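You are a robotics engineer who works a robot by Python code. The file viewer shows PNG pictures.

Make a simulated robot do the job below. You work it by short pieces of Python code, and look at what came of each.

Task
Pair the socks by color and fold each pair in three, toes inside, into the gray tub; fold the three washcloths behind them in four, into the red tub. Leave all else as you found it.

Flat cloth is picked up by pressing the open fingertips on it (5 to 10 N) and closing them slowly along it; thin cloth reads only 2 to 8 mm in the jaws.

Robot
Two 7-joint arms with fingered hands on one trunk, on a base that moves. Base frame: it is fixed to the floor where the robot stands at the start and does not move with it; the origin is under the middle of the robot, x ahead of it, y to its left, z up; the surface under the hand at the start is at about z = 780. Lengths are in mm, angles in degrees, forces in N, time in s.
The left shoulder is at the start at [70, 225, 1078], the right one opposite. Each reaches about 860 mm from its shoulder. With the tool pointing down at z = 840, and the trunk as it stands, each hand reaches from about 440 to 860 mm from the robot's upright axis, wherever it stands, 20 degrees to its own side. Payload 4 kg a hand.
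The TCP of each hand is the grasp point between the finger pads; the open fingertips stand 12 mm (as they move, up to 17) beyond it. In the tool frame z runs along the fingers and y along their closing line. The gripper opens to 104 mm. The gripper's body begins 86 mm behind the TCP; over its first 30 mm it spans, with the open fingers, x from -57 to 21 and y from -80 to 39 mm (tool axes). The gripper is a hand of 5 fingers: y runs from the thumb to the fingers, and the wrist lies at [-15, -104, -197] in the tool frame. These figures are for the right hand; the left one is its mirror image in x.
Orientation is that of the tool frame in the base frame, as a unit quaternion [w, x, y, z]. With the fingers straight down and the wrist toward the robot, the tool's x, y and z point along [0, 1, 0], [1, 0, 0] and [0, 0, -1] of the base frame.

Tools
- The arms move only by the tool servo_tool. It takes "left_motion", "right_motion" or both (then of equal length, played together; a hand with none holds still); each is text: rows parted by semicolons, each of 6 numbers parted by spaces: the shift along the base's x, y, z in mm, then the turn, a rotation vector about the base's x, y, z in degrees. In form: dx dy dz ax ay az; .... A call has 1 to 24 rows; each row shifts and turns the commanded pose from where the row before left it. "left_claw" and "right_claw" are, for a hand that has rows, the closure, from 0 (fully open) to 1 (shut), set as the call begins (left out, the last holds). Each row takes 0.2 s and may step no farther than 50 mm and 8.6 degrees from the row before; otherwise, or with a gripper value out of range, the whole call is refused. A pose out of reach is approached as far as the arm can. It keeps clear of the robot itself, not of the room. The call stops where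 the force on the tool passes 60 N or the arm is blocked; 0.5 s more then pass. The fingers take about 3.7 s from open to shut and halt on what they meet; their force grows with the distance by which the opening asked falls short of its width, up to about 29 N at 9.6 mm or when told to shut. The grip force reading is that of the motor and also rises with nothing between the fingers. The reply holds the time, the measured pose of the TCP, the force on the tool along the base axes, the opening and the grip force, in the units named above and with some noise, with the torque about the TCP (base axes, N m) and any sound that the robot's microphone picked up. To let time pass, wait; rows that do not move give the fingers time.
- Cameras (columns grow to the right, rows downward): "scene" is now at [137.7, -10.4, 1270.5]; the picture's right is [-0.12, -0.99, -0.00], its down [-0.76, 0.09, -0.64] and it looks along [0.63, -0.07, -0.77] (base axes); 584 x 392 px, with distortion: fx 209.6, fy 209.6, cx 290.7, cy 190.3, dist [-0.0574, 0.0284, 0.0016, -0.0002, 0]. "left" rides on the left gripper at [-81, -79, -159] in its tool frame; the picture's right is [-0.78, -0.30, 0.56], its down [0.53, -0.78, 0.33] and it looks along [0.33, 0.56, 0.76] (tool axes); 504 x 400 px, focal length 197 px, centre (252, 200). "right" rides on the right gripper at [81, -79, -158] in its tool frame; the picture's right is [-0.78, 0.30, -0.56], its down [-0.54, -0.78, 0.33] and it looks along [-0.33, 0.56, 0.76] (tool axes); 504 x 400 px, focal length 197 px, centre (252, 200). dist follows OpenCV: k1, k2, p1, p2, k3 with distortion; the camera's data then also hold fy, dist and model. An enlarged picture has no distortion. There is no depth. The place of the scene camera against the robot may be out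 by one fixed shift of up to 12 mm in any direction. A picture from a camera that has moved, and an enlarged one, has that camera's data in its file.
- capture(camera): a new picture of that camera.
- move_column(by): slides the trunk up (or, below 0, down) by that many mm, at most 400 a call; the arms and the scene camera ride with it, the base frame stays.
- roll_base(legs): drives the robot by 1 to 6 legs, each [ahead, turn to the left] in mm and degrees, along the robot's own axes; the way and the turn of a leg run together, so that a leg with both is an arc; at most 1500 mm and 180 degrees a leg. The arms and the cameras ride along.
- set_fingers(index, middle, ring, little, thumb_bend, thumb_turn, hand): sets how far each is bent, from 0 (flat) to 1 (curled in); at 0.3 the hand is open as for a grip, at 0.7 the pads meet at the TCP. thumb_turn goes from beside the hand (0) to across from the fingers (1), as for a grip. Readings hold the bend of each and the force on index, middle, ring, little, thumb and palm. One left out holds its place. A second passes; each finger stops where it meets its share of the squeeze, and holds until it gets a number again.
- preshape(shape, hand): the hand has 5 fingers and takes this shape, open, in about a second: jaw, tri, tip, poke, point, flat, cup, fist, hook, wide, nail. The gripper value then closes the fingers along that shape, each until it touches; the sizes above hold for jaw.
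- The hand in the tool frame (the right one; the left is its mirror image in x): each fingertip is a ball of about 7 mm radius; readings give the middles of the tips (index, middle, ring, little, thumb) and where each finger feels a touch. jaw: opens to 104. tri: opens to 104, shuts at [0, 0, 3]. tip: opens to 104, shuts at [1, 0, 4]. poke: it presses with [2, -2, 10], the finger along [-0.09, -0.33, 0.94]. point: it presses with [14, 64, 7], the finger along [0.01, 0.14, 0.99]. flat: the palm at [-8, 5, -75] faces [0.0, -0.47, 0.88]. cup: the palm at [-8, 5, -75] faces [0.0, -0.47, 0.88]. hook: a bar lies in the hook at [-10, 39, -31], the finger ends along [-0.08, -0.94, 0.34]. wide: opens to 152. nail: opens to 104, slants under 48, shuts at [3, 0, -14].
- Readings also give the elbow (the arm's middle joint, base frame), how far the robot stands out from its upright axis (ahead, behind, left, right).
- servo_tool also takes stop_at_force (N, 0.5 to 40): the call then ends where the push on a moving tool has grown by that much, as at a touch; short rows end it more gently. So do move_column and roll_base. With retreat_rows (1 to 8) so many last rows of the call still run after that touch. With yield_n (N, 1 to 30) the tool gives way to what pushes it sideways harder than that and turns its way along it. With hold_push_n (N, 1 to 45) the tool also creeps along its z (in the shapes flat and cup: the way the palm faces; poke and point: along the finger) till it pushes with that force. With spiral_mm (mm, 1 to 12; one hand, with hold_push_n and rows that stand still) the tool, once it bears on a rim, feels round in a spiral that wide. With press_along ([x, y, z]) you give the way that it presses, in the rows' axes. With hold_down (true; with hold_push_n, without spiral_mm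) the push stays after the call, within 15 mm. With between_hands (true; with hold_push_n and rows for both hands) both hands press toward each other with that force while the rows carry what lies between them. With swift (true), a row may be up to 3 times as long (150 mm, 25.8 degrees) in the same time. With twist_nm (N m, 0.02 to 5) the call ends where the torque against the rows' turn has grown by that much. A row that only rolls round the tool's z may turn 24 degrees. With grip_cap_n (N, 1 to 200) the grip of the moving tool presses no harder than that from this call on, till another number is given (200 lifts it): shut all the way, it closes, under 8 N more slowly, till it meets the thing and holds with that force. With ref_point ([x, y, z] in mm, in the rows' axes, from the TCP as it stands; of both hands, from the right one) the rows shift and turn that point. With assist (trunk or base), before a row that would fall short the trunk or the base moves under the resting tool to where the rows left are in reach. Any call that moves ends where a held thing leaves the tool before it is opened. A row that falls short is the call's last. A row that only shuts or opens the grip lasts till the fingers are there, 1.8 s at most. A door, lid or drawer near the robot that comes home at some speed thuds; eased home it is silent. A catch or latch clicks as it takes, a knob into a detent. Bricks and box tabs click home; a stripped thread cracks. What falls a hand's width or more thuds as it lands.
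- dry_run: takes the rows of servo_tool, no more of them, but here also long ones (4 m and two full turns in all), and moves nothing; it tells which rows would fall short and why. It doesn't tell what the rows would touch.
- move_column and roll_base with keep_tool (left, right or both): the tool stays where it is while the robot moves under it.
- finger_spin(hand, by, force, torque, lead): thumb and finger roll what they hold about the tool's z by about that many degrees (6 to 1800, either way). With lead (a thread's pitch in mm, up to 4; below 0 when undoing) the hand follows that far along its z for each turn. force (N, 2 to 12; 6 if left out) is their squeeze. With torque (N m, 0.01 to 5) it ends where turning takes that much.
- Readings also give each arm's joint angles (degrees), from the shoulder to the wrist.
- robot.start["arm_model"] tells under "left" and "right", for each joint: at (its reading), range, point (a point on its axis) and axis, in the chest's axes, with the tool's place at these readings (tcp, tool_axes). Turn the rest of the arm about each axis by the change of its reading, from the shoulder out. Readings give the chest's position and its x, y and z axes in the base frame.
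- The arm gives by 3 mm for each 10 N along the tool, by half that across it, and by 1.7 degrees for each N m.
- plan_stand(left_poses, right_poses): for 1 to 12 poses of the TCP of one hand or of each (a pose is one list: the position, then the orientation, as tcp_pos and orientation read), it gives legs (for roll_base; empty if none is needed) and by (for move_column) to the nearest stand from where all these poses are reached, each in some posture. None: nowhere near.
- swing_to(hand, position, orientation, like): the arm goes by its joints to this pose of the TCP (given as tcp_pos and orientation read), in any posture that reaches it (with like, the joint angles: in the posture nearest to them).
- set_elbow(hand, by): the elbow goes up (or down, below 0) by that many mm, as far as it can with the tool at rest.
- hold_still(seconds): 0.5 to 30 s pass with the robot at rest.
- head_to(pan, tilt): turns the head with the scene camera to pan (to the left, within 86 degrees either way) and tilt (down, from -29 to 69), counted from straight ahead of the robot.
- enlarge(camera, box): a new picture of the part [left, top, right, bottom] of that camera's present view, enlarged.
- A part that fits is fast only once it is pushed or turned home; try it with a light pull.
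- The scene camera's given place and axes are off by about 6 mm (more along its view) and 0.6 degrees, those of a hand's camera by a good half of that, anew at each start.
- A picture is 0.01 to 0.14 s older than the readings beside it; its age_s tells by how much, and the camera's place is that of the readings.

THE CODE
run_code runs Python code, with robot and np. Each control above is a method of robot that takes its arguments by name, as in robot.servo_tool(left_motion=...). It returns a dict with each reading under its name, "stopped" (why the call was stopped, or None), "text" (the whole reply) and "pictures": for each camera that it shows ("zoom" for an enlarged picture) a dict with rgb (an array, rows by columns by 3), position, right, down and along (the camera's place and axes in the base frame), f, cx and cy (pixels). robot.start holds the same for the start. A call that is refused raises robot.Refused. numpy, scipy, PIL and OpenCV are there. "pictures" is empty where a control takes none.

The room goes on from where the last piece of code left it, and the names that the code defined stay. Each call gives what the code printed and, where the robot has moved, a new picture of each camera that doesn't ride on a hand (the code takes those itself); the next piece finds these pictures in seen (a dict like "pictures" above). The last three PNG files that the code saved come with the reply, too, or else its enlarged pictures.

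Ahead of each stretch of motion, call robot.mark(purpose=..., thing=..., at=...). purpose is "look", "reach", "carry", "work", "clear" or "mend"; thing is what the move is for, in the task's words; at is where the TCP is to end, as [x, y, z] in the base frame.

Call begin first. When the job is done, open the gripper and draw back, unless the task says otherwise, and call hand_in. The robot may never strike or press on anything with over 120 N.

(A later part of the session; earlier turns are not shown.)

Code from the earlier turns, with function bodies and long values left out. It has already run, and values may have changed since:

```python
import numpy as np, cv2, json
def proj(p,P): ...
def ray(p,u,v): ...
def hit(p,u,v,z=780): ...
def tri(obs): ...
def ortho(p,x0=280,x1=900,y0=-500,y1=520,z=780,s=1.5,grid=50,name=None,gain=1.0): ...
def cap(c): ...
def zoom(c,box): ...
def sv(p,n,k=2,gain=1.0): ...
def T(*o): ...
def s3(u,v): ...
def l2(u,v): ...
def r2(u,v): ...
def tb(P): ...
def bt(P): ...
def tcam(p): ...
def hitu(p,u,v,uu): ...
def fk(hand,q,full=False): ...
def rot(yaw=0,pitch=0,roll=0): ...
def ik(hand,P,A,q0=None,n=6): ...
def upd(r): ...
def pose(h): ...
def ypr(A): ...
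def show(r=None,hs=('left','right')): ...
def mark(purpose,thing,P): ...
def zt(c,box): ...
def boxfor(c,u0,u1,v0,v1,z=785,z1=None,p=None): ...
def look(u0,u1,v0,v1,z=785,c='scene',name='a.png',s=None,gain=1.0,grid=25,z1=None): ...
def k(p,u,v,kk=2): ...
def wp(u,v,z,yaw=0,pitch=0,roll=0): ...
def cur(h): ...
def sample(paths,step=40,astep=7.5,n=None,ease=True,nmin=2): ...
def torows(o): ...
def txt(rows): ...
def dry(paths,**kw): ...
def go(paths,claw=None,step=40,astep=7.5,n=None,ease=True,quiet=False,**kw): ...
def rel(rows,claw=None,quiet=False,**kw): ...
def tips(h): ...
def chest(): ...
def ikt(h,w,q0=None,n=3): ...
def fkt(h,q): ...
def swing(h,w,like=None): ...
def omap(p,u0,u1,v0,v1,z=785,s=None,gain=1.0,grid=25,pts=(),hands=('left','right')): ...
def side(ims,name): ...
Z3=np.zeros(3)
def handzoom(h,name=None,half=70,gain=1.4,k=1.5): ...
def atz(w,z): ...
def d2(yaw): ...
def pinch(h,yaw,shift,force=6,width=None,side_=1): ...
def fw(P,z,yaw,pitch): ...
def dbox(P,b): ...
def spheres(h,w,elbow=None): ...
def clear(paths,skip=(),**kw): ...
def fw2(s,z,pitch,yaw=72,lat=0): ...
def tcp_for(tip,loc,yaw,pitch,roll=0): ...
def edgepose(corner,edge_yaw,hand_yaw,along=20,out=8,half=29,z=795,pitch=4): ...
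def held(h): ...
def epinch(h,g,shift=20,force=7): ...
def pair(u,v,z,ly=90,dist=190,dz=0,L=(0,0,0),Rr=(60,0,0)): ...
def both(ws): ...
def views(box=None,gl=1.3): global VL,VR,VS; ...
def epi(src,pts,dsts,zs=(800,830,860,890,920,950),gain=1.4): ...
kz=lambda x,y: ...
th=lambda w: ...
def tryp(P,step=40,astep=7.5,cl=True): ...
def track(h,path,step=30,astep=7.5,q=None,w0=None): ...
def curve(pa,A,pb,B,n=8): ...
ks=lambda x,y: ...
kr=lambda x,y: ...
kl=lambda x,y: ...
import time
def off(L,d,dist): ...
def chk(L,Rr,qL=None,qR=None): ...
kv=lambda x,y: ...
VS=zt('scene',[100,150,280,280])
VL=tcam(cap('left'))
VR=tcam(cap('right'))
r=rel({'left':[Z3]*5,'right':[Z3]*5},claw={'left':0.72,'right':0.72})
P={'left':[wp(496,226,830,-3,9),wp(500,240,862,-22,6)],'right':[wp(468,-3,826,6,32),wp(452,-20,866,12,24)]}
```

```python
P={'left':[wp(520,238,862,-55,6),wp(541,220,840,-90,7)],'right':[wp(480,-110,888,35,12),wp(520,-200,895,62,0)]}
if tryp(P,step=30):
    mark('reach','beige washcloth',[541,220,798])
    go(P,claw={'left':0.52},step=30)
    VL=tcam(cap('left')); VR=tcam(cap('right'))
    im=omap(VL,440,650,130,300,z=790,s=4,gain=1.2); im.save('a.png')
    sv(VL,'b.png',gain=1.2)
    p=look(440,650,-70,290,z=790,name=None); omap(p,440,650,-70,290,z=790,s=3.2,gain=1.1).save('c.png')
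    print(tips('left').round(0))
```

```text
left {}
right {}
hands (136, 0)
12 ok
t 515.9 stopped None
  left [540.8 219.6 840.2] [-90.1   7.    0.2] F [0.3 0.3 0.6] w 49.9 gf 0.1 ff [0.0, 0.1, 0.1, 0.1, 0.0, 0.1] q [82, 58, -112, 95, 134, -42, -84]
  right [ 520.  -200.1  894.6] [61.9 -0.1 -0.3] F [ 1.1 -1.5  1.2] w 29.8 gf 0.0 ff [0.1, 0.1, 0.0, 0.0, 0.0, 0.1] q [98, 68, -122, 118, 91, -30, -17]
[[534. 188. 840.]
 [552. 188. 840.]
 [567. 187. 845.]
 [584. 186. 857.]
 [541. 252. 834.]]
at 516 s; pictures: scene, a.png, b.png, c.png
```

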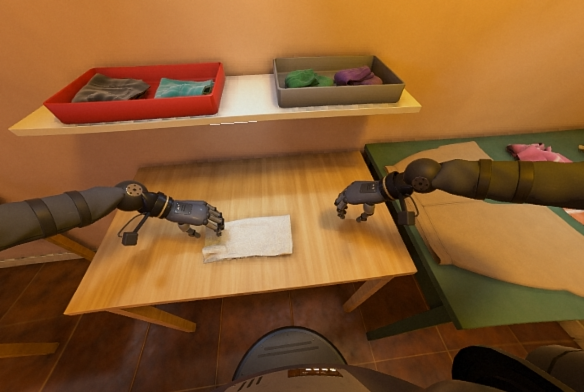

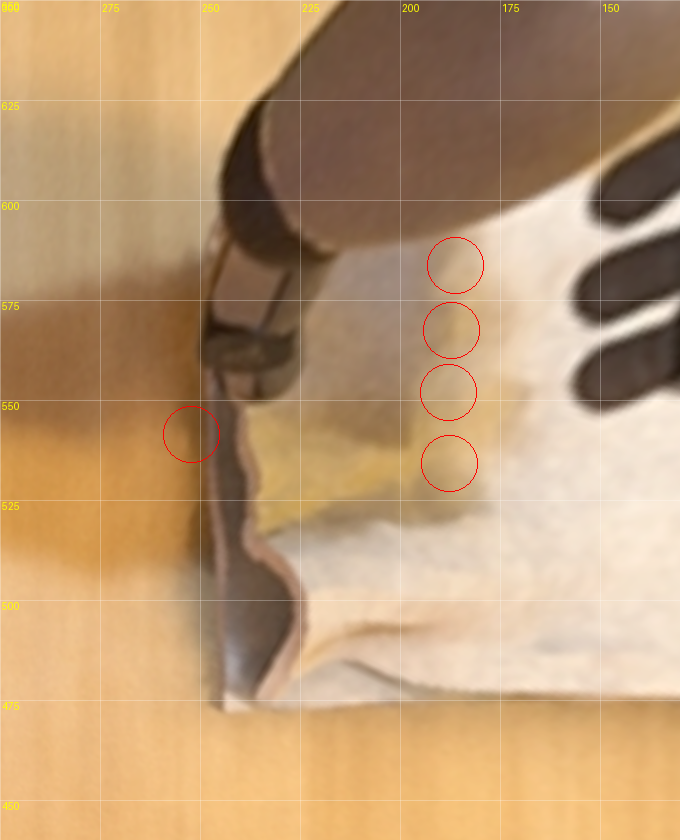

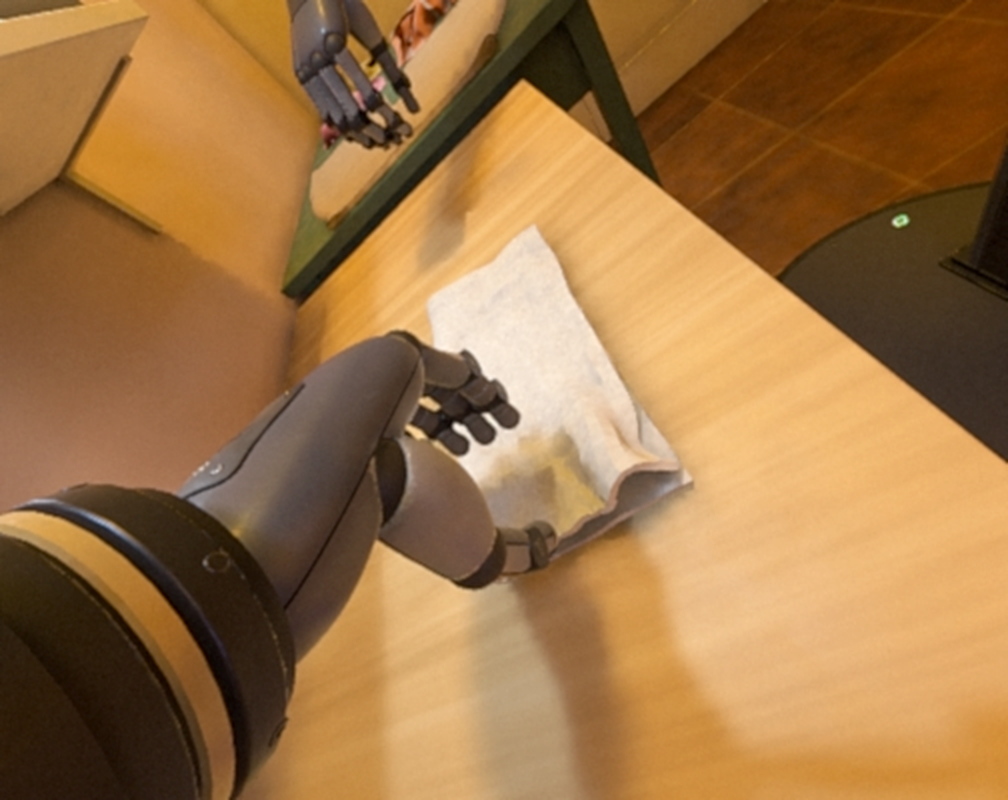

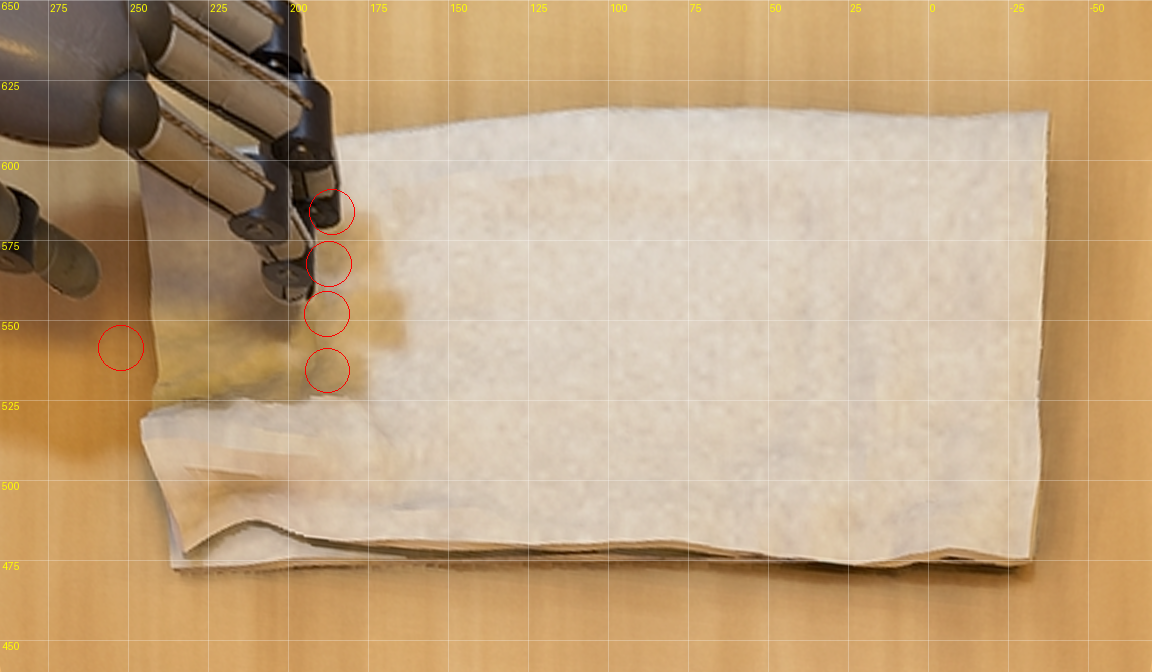

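```python
g=wp(541,222,800,-90,9)
epinch('left',g,shift=21,force=8)
VL=tcam(cap('left')); sv(VL,'b.png',gain=1.2)
ZS=zt('scene',[185,200,255,270]); sv(ZS,'a.png',gain=1.2)
```

```text
t 521.5 stopped None
  left [541.4 199.3 796.1] [-90.    9.    0.1] F [-1.1  1.5  7.3] w 0.0 gf 29.0 ff [0.1, 0.0, 0.1, 0.1, 0.1, 0.0] q [73, 53, -108, 90, 136, -40, -89]
[[-5.8, 5.3, 3.7], [12.2, 3.5, 3.9], [27.6, 0.6, 0.2], [43.5, 1.5, -12.9], [0.1, -13.8, 2.6]] HELD
at 522 s; pictures: scene, c.png, b.png, a.png
```

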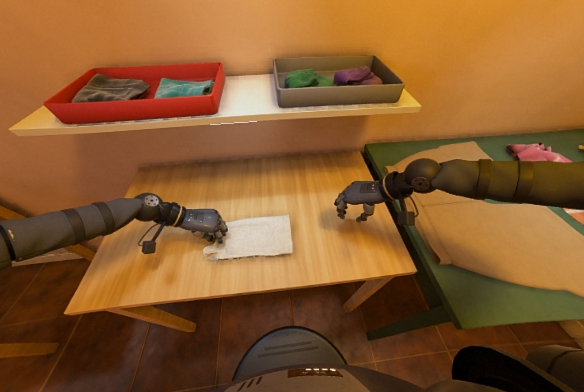

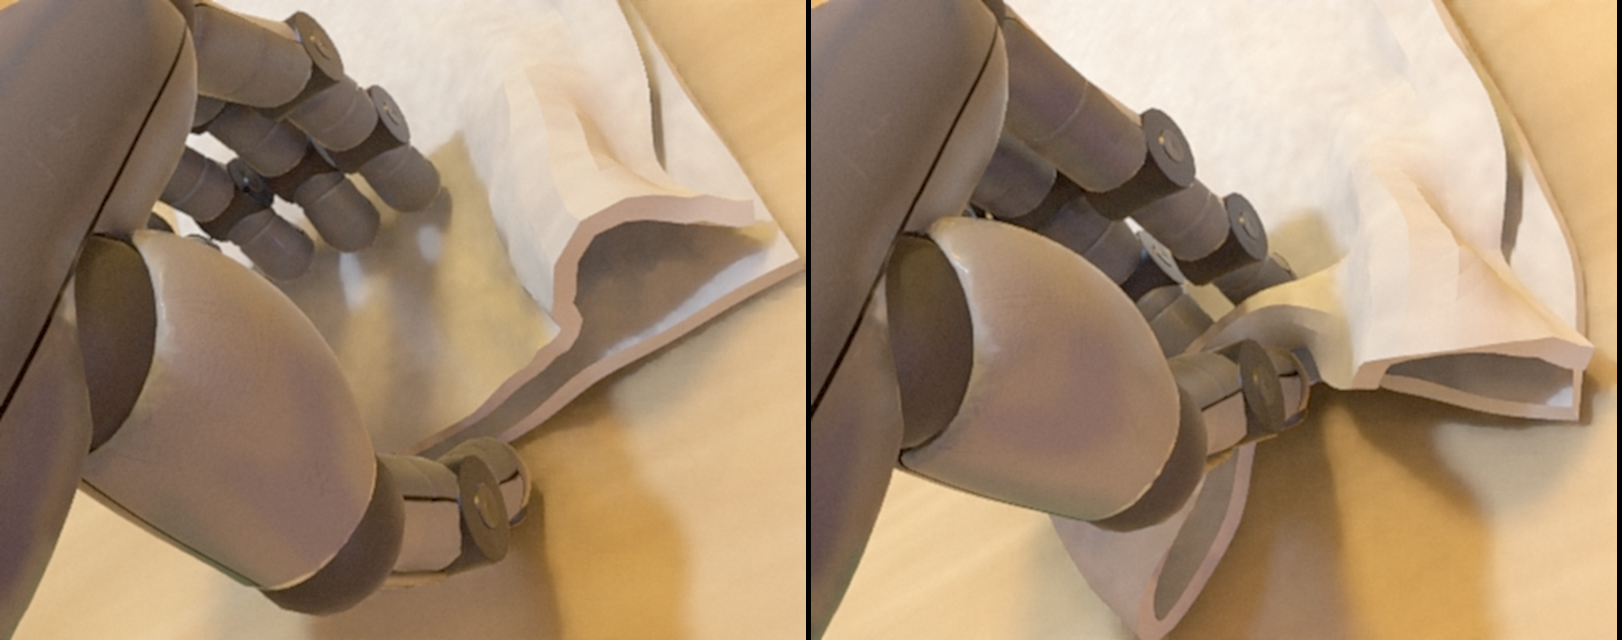

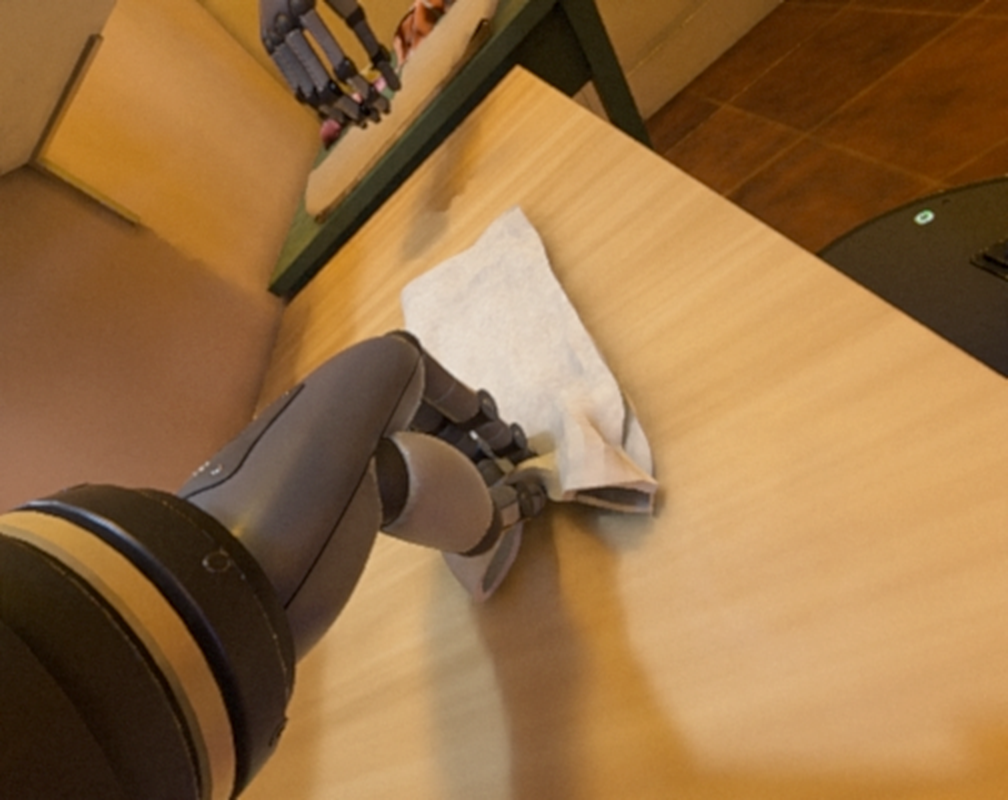

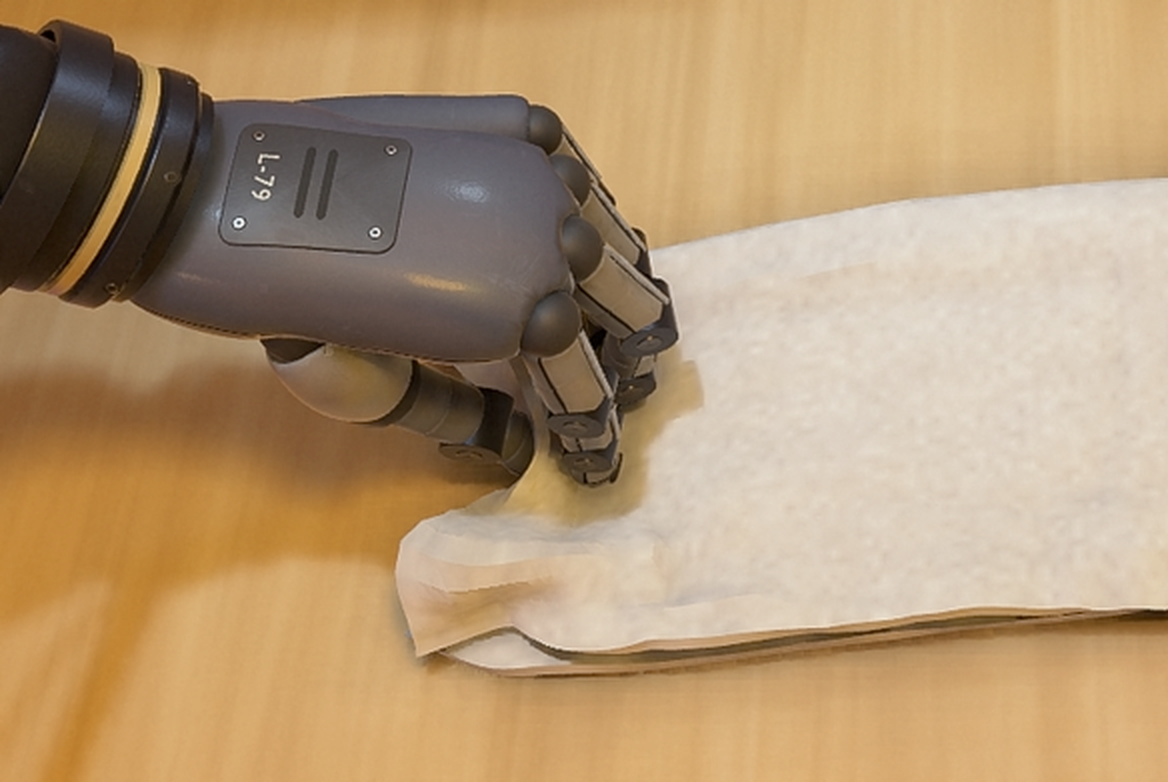

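```python
P={'left':[wp(541,186,834,-90,5),wp(542,152,866,-90,-5),wp(543,108,880,-90,-16)]}
if tryp(P,step=22):
    mark('work','beige washcloth',[545,8,826])
    go(P,step=22)
    views([180,170,320,290])
```

```text
left {'table': (41, 0)}
9 ok
t 523.8 stopped None
  left [543.5 109.  876.5] [-89.7 -16.3   0.3] F [-0.3  0.  -0.7] w 0.0 gf 29.4 ff [0.0, 0.0, 0.0, 0.1, 0.0, 0.0] q [101, 31, -125, 102, 105, -40, -30]
at 524 s; pictures: scene, a.png, b.png, c.png
```

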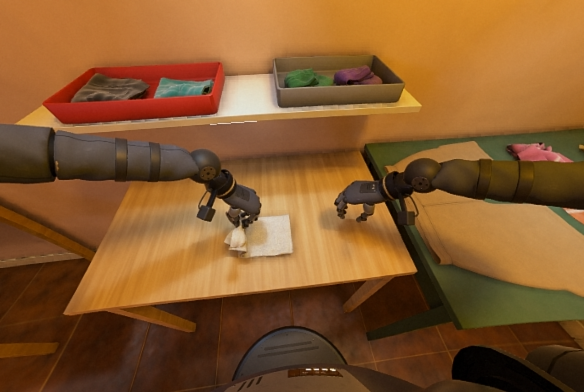

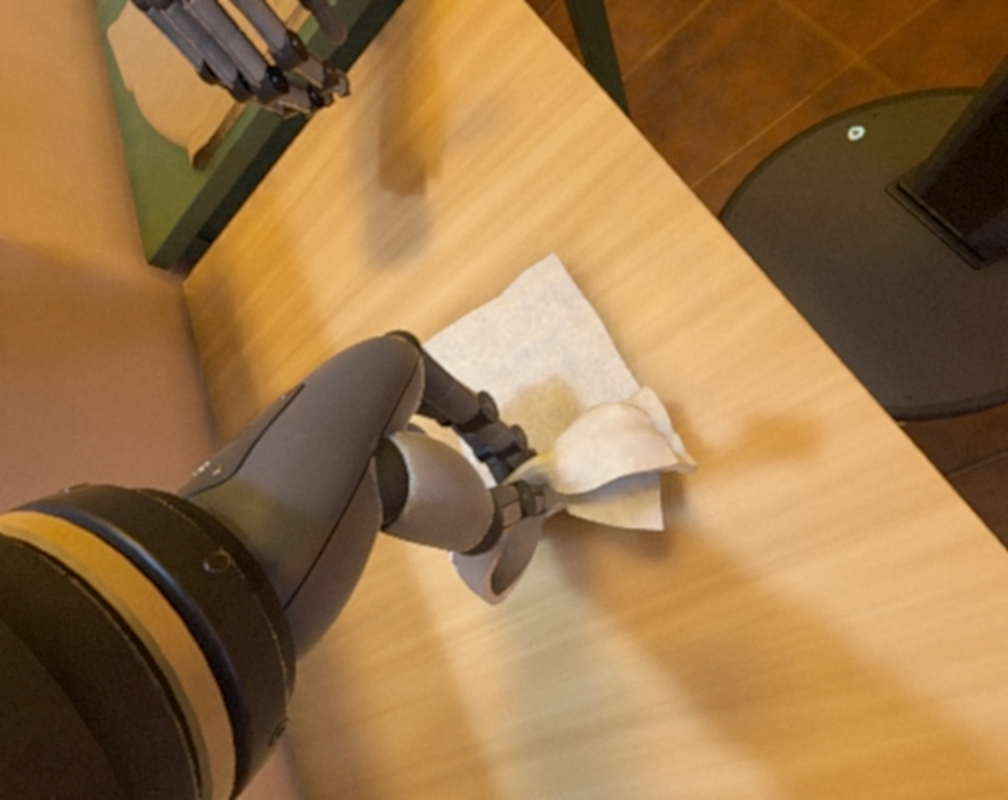

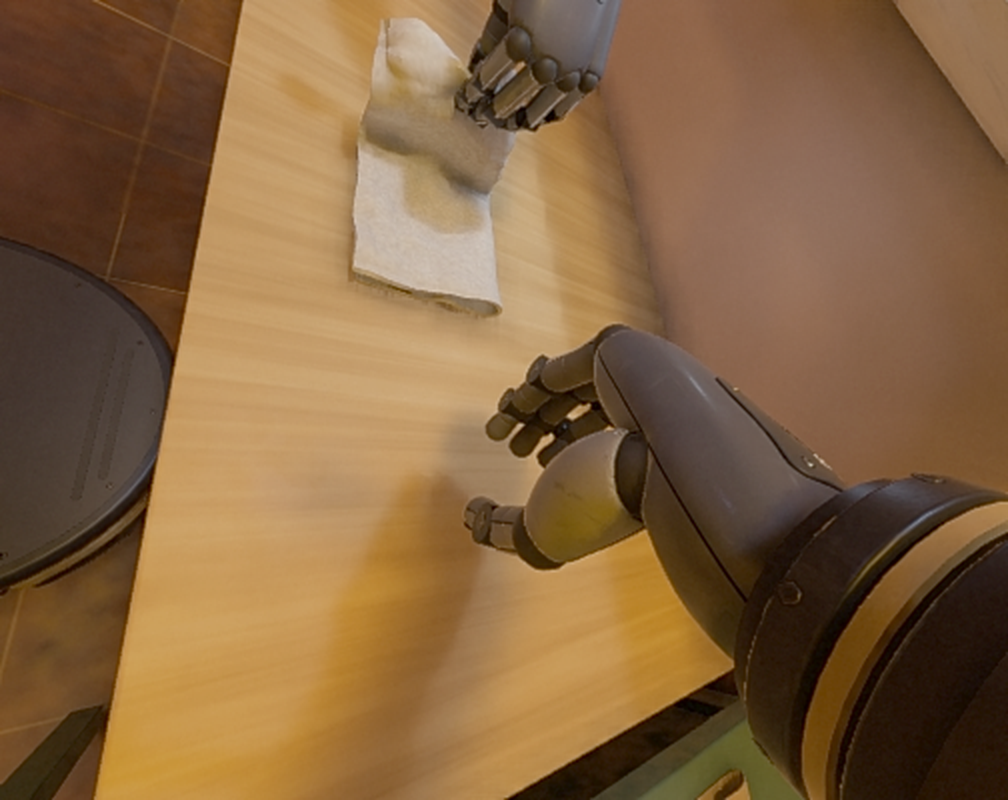

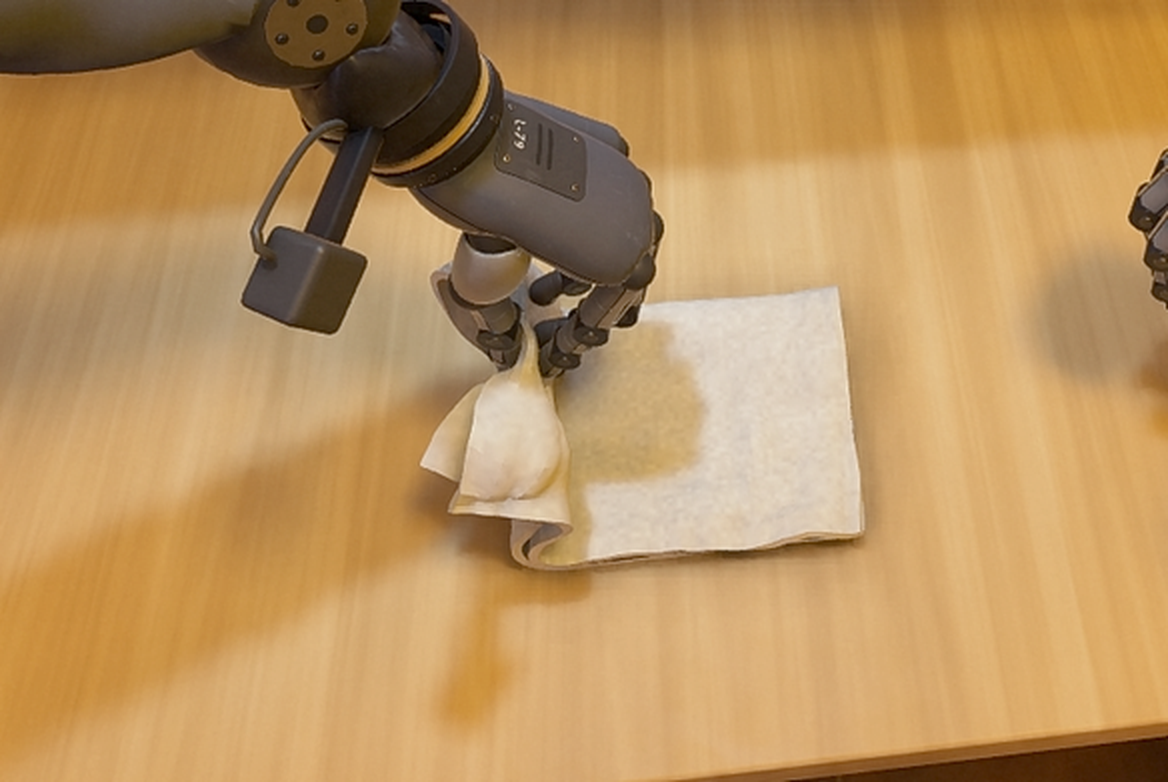

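```python
P={'left':[wp(544,66,868,-90,-28),wp(545,32,847,-90,-39),wp(545,12,830,-90,-46)]}
if tryp(P,step=20,astep=6):
    go(P,step=20,astep=6)
    views([205,180,325,280])
```

```text
left {'table': (30, 5)}
8 ok
t 525.8 stopped None
  left [544.3  12.2 829.7] [-90.2 -45.9  -0.1] F [ 0.1 -0.1  2.8] w 0.0 gf 28.9 ff [0.1, 0.0, 0.0, 0.0, 0.0, 0.0] q [88, -3, -120, 75, 95, -69, -13]
at 526 s; pictures: scene, a.png, b.png, c.png
```

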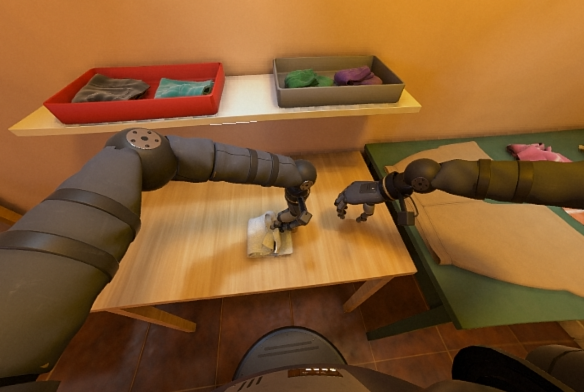

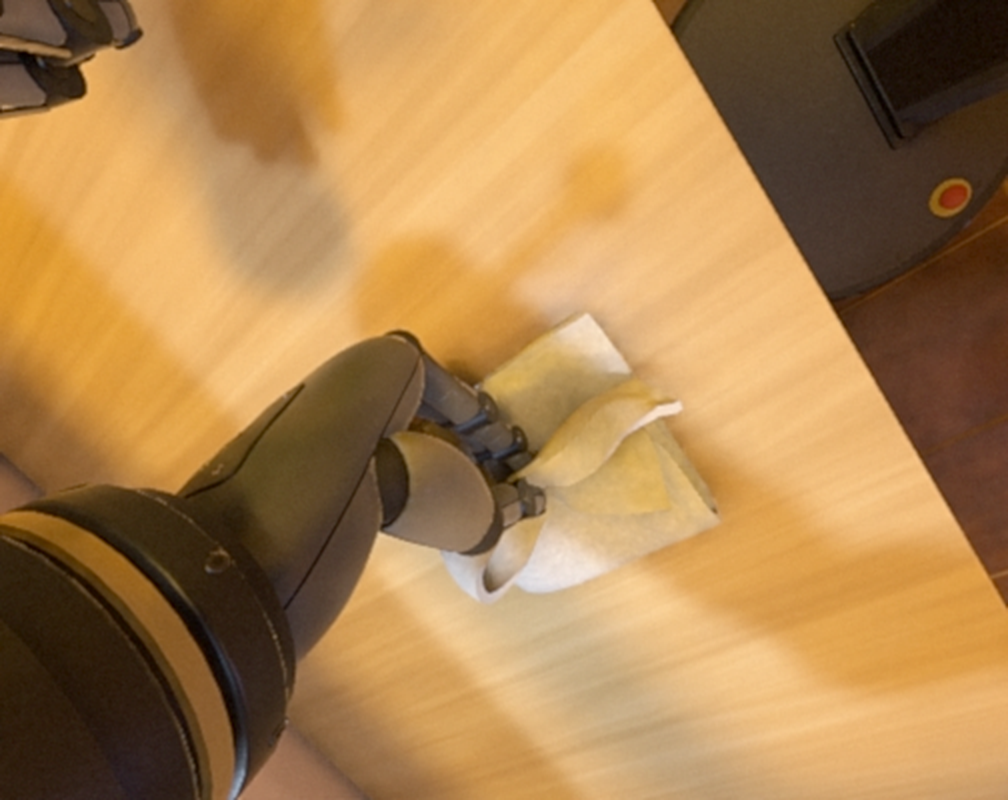

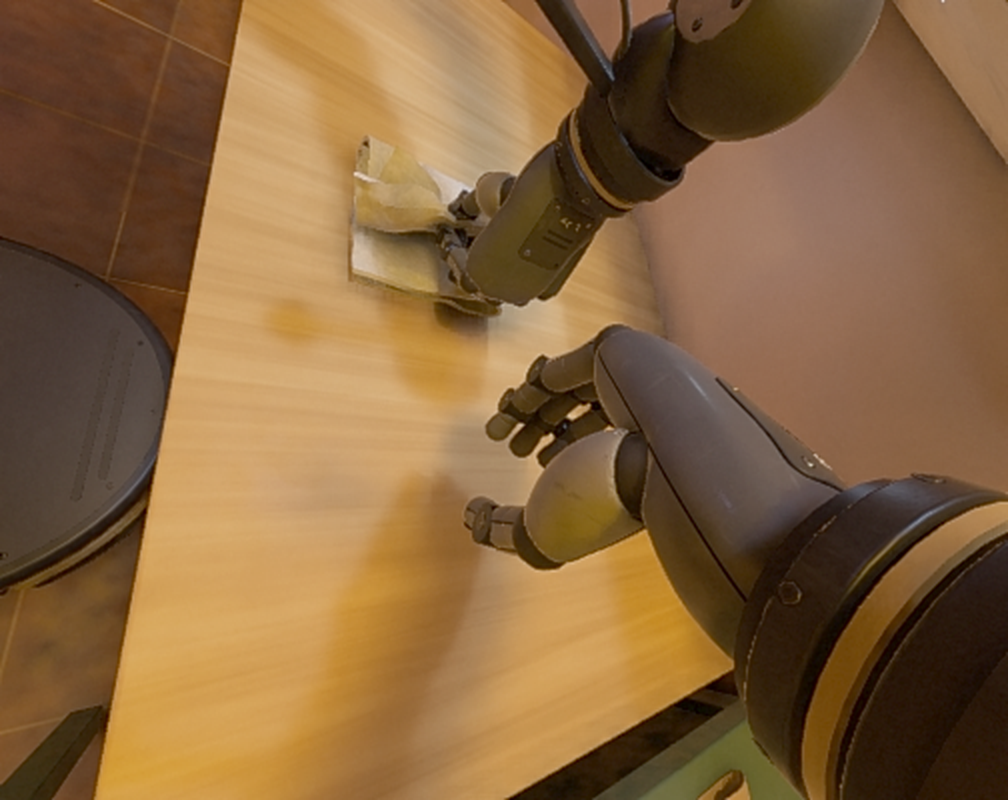

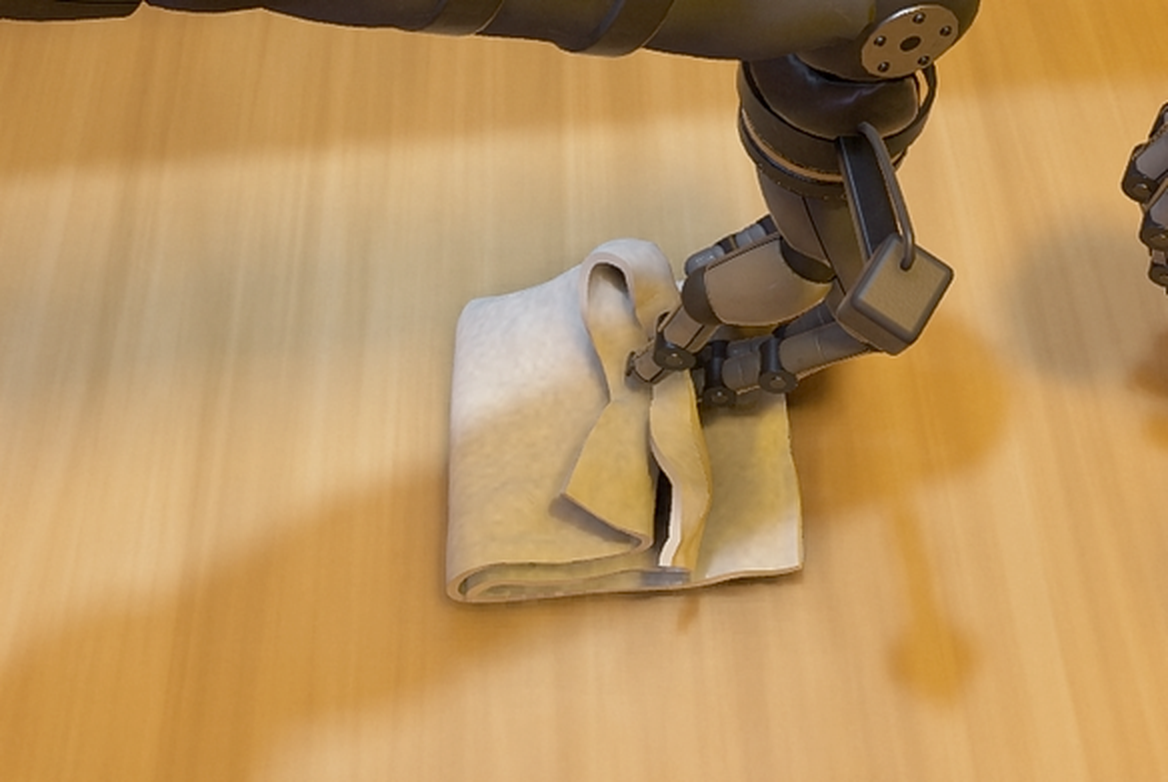

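```python
go({'left':[wp(545,4,831,-90,-46)]},n=2,quiet=True)
t0=tips('left')[4]; print(t0)
ws=[]
for i,(w_,p_) in enumerate([(18,-38),(29,-30),(40,-22),(51,-14),(57,-7),(57,0)]):
    ws.append(tcp_for(t0+np.array([0,-1.0*i,-2.0*i]),th(w_),-90,p_))
    A_=rot(*ws[-1][3:]); print(ws[-1].round(0),'finger',(ws[-1][:3]+A_@np.array([0,w_/2+7.5,3])).round(0))
```

```text
[544.3760783   16.48123399 839.09531792]
[544.   2. 831. -90. -38.   0.] finger [544. -10. 819.]
[544.  -5. 829. -90. -30.   0.] finger [544. -23. 815.]
[544. -12. 828. -90. -22.   0.] finger [544. -37. 814.]
[544. -19. 828. -90. -14.   0.] finger [544. -51. 817.]
[544. -24. 830. -90.  -7.   0.] finger [544. -59. 822.]
[544. -25. 832. -90.   0.   0.] finger [544. -61. 829.]
at 527 s; pictures: scene
```

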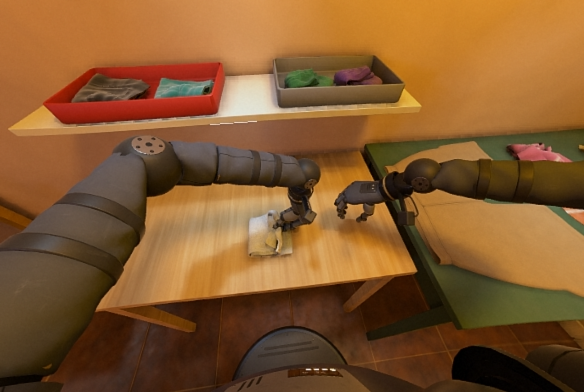

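```python
def rowsto(h,ws):
    P,A=pose(h); o=[np.r_[P,ypr(A)]]+list(ws); return torows(np.array(o))
ws=[]
for i in range(1,12):
    w_=min(57,3+5.4*i); p_=-46+46*i/11
    ws.append(tcp_for(t0+np.array([0,-0.5*i,-0.9*i]),th(w_),-90,p_))
    A_=rot(*ws[-1][3:]); print(ws[-1].round(0),'finger',(ws[-1][:3]+A_@np.array([0,w_/2+7.5,3])).round(0))
rows=rowsto('left',ws); print(np.round(rows,1))
```

```text
[544.   5. 833. -90. -42.   0.] finger [544.  -1. 823.]
[544.   2. 831. -90. -38.   0.] finger [544.  -7. 820.]
[544.  -1. 829. -90. -33.   0.] finger [544. -14. 818.]
[544.  -4. 828. -90. -29.   0.] finger [544. -20. 816.]
[544.  -8. 828. -90. -25.   0.] finger [544. -27. 816.]
[544. -11. 828. -90. -21.   0.] finger [544. -34. 816.]
[544. -15. 828. -90. -17.   0.] finger [544. -40. 817.]
[544. -18. 828. -90. -13.   0.] finger [544. -47. 819.]
[544. -21. 829. -90.  -8.   0.] finger [544. -54. 821.]
[544. -25. 830. -90.  -4.   0.] finger [544. -60. 825.]
[544. -25. 832. -90.   0.   0.] finger [544. -61. 829.]
[[-0.9  1.6  1.9 -4.2  1.2 -0.3]
 [-0.8 -2.9 -1.8 -4.   1.1  0. ]
 [-0.8 -3.1 -1.4 -4.   1.1 -0. ]
 [-0.9 -3.2 -1.  -4.   1.1 -0. ]
 [-0.9 -3.3 -0.7 -4.   1.1 -0. ]
 [-0.9 -3.3 -0.3 -4.   1.1  0. ]
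 [-0.9 -3.3  0.1 -4.   1.1 -0. ]
 [-0.9 -3.3  0.5 -4.   1.1 -0. ]
 [-0.9 -3.2  0.9 -4.   1.1  0. ]
 [-0.9 -3.1  1.3 -4.   1.1 -0. ]
 [-0.1 -0.4  1.7 -4.   1.1  0. ]]
at 527 s; pictures: none, as the robot has not moved
```

```python
mark('clear','beige washcloth',ws[-1][:3])
r=upd(robot.servo_tool(left_motion=txt(rows),left_claw=0.45)); show(r,['left'])
time.sleep(1)
views([205,180,325,280])
```

```text
t 529.5 stopped None
  left [544.2 -24.7 832.4] [-90.2   0.2   0.1] F [ 0.4 -0.1  1.6] w 57.9 gf 0.1 ff [0.0, 0.0, 0.0, 0.1, 0.0, 0.0] q [73, 24, -99, 92, 91, -40, -29]
at 530 s; pictures: scene, a.png, b.png, c.png
```

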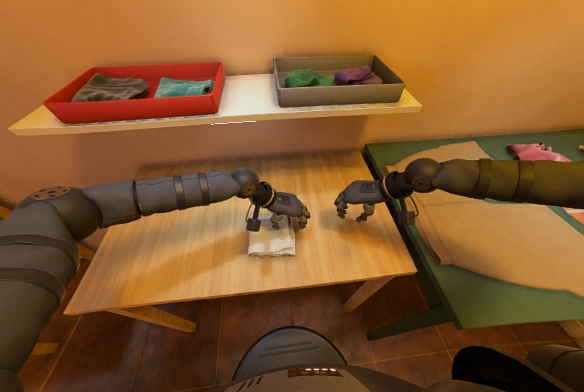

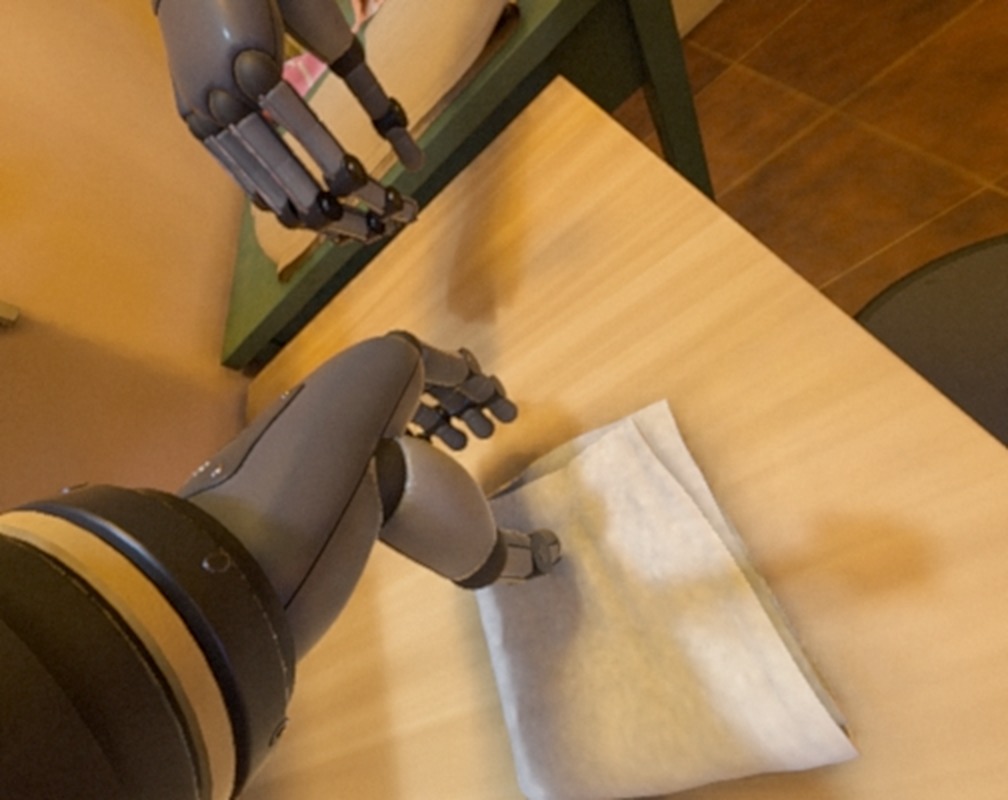

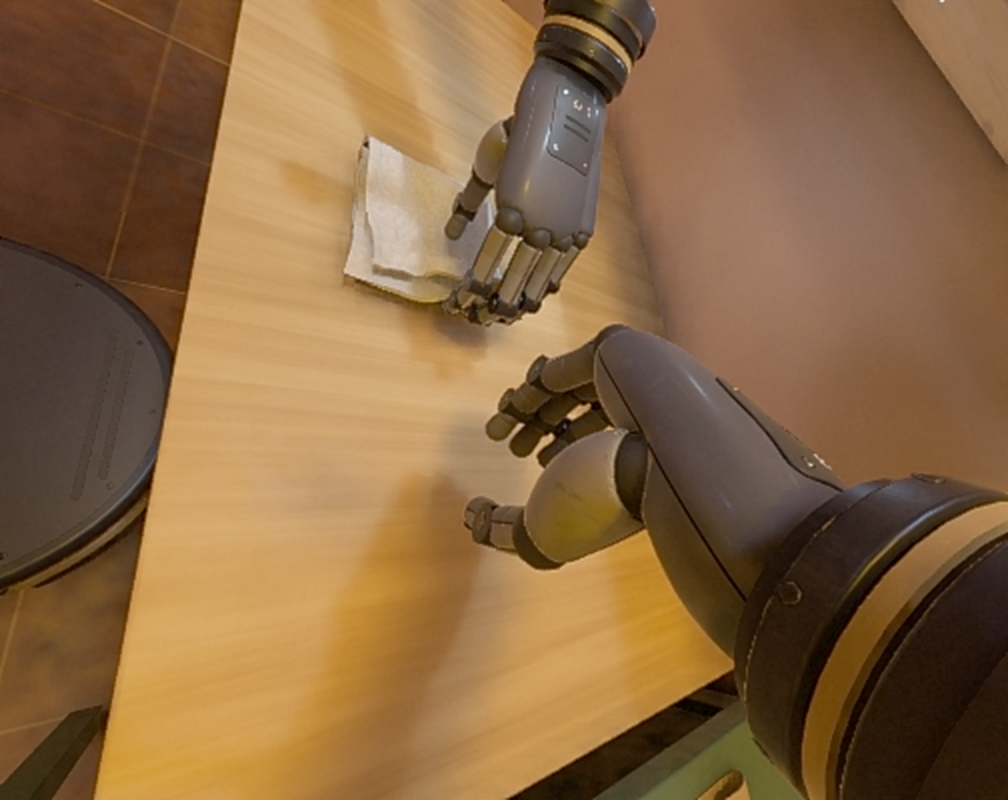

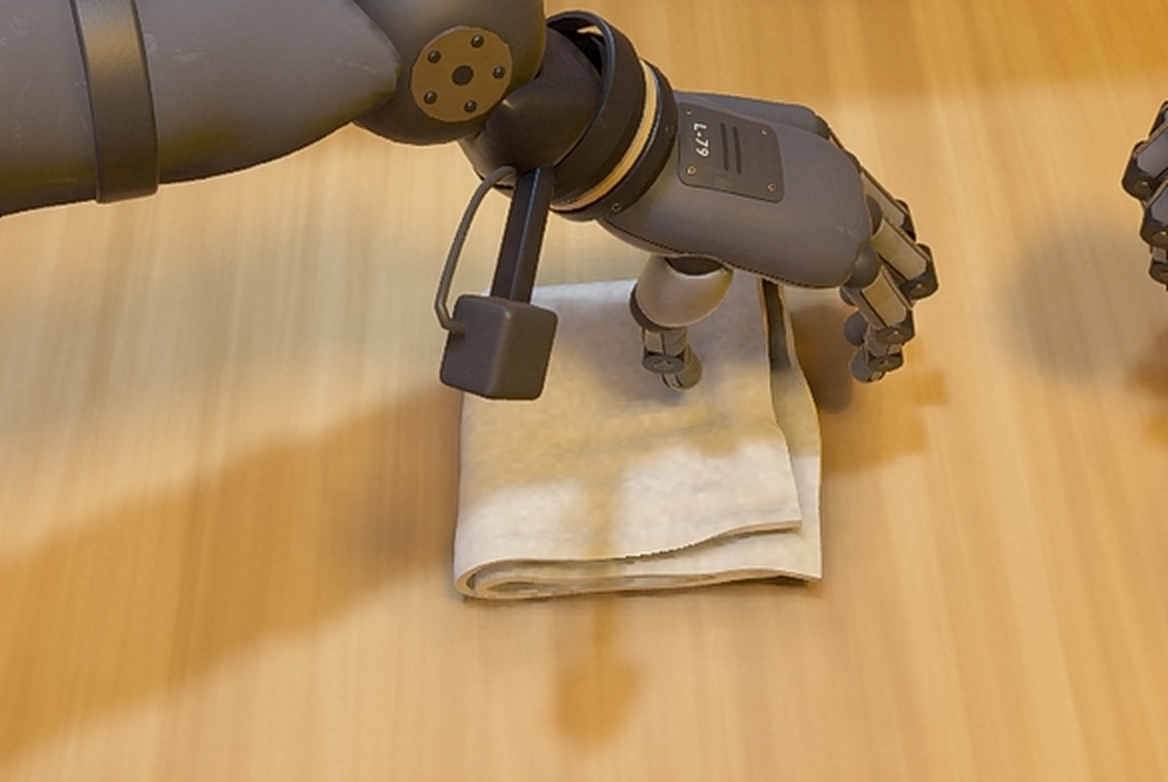

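```python
P={'left':[wp(543,10,852,-90,4),wp(542,60,858,-91,9),wp(541,92,846,-92,13)]}
if tryp(P,step=25):
    mark('reach','beige washcloth',[541,92,800])
    go(P,claw={'left':0.60},step=25)
    VL=tcam(cap('left')); VR=tcam(cap('right'))
    im=omap(VL,440,650,20,170,z=795,s=4,gain=1.2); im.save('a.png')
    sv(zt('right',[150,40,290,170]),'b.png',gain=1.3)
    p=look(440,650,-70,170,z=795,name=None); omap(p,440,650,-70,170,z=795,s=4,gain=1.1).save('c.png')
    print(tips('left').round(0))
```

```text
left {}
7 ok
t 531.1 stopped None
  left [541.   91.8 845.9] [-91.9  13.1  -0.1] F [0.8 0.1 1.1] w 39.7 gf 0.0 ff [0.0, 0.1, 0.0, 0.0, 0.1, 0.0] q [62, 46, -86, 96, 114, -43, -65]
[[534.  65. 848.]
 [551.  64. 849.]
 [568.  62. 852.]
 [583.  63. 865.]
 [541. 120. 836.]]
at 531 s; pictures: scene, a.png, b.png, c.png
```

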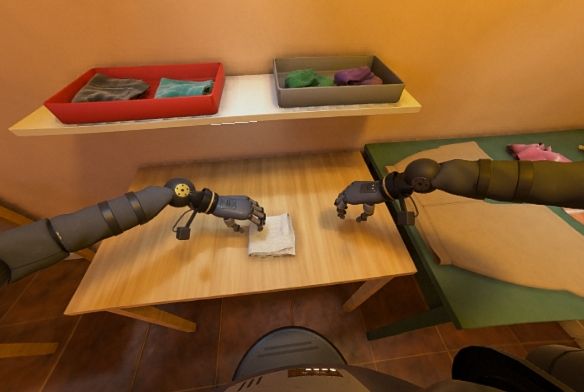

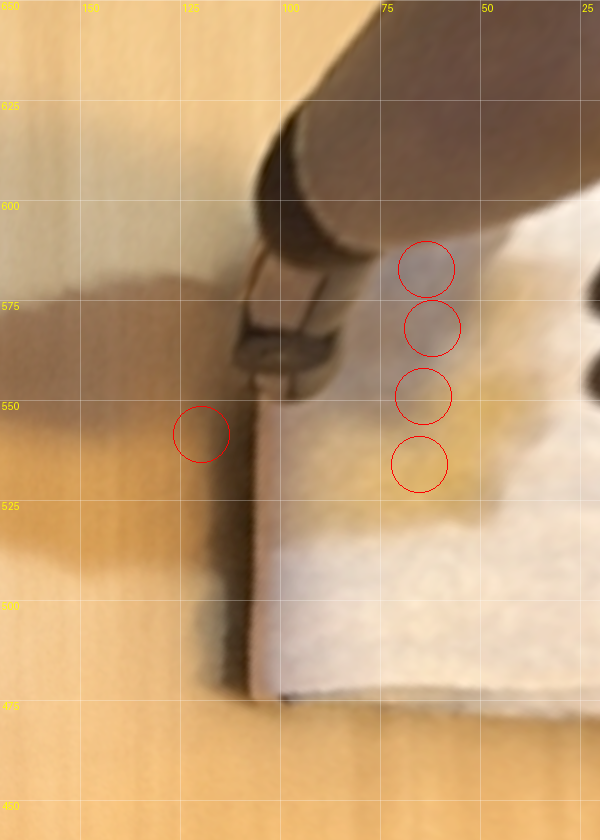

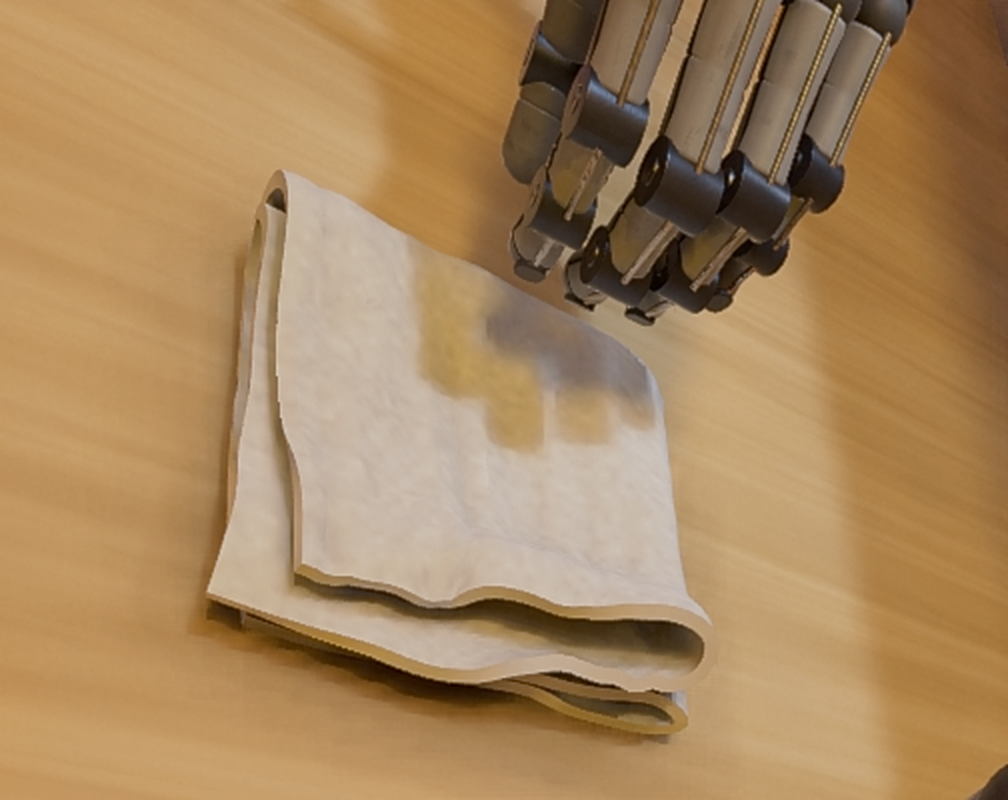

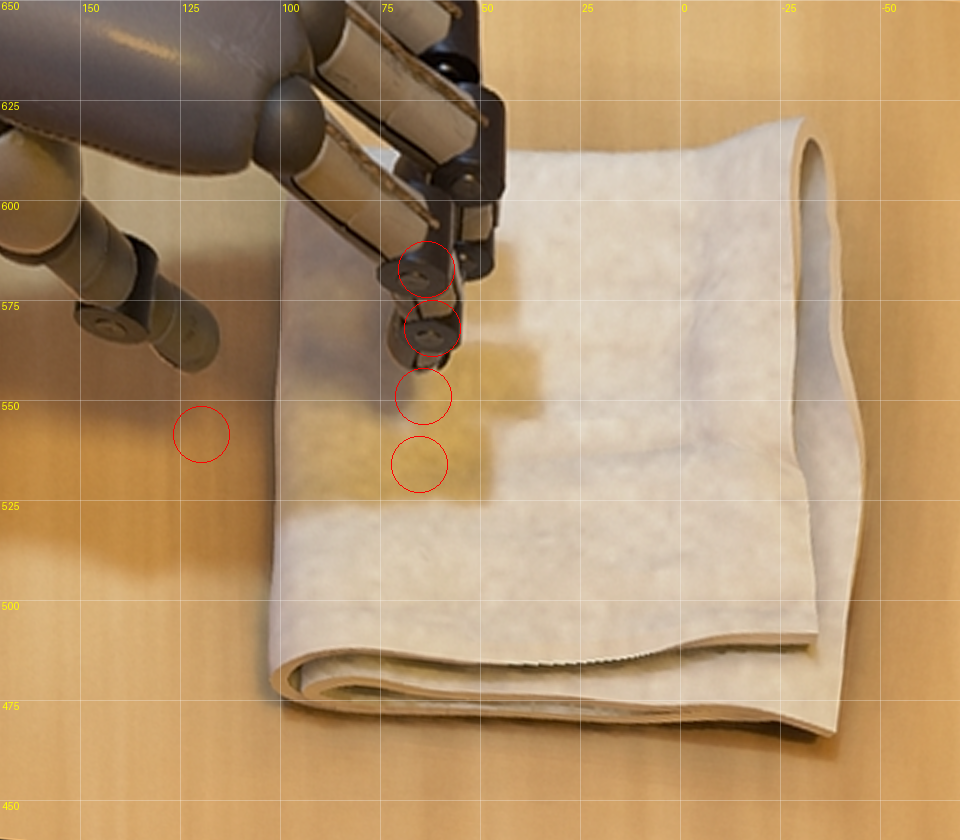

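```python
g=wp(541,88,803,-92,14)
epinch('left',g,shift=15,force=8)
sv(zt('right',[150,40,290,170]),'b.png',gain=1.3)
ZS=zt('scene',[225,200,305,270]); sv(ZS,'a.png',gain=1.2)
```

```text
t 536.3 stopped None
  left [542.   71.8 801.3] [-91.7  14.1   0. ] F [1.5 2.5 8.8] w 4.8 gf 29.0 ff [0.1, 0.0, 0.0, 0.0, 0.0, 0.1] q [58, 41, -87, 90, 115, -40, -70]
[[-5.8, 8.0, 3.3], [10.7, 10.4, 4.3], [27.4, 3.7, -0.2], [41.7, 4.2, -11.7], [-0.4, -9.1, 2.3]] HELD
at 536 s; pictures: scene, c.png, b.png, a.png
```

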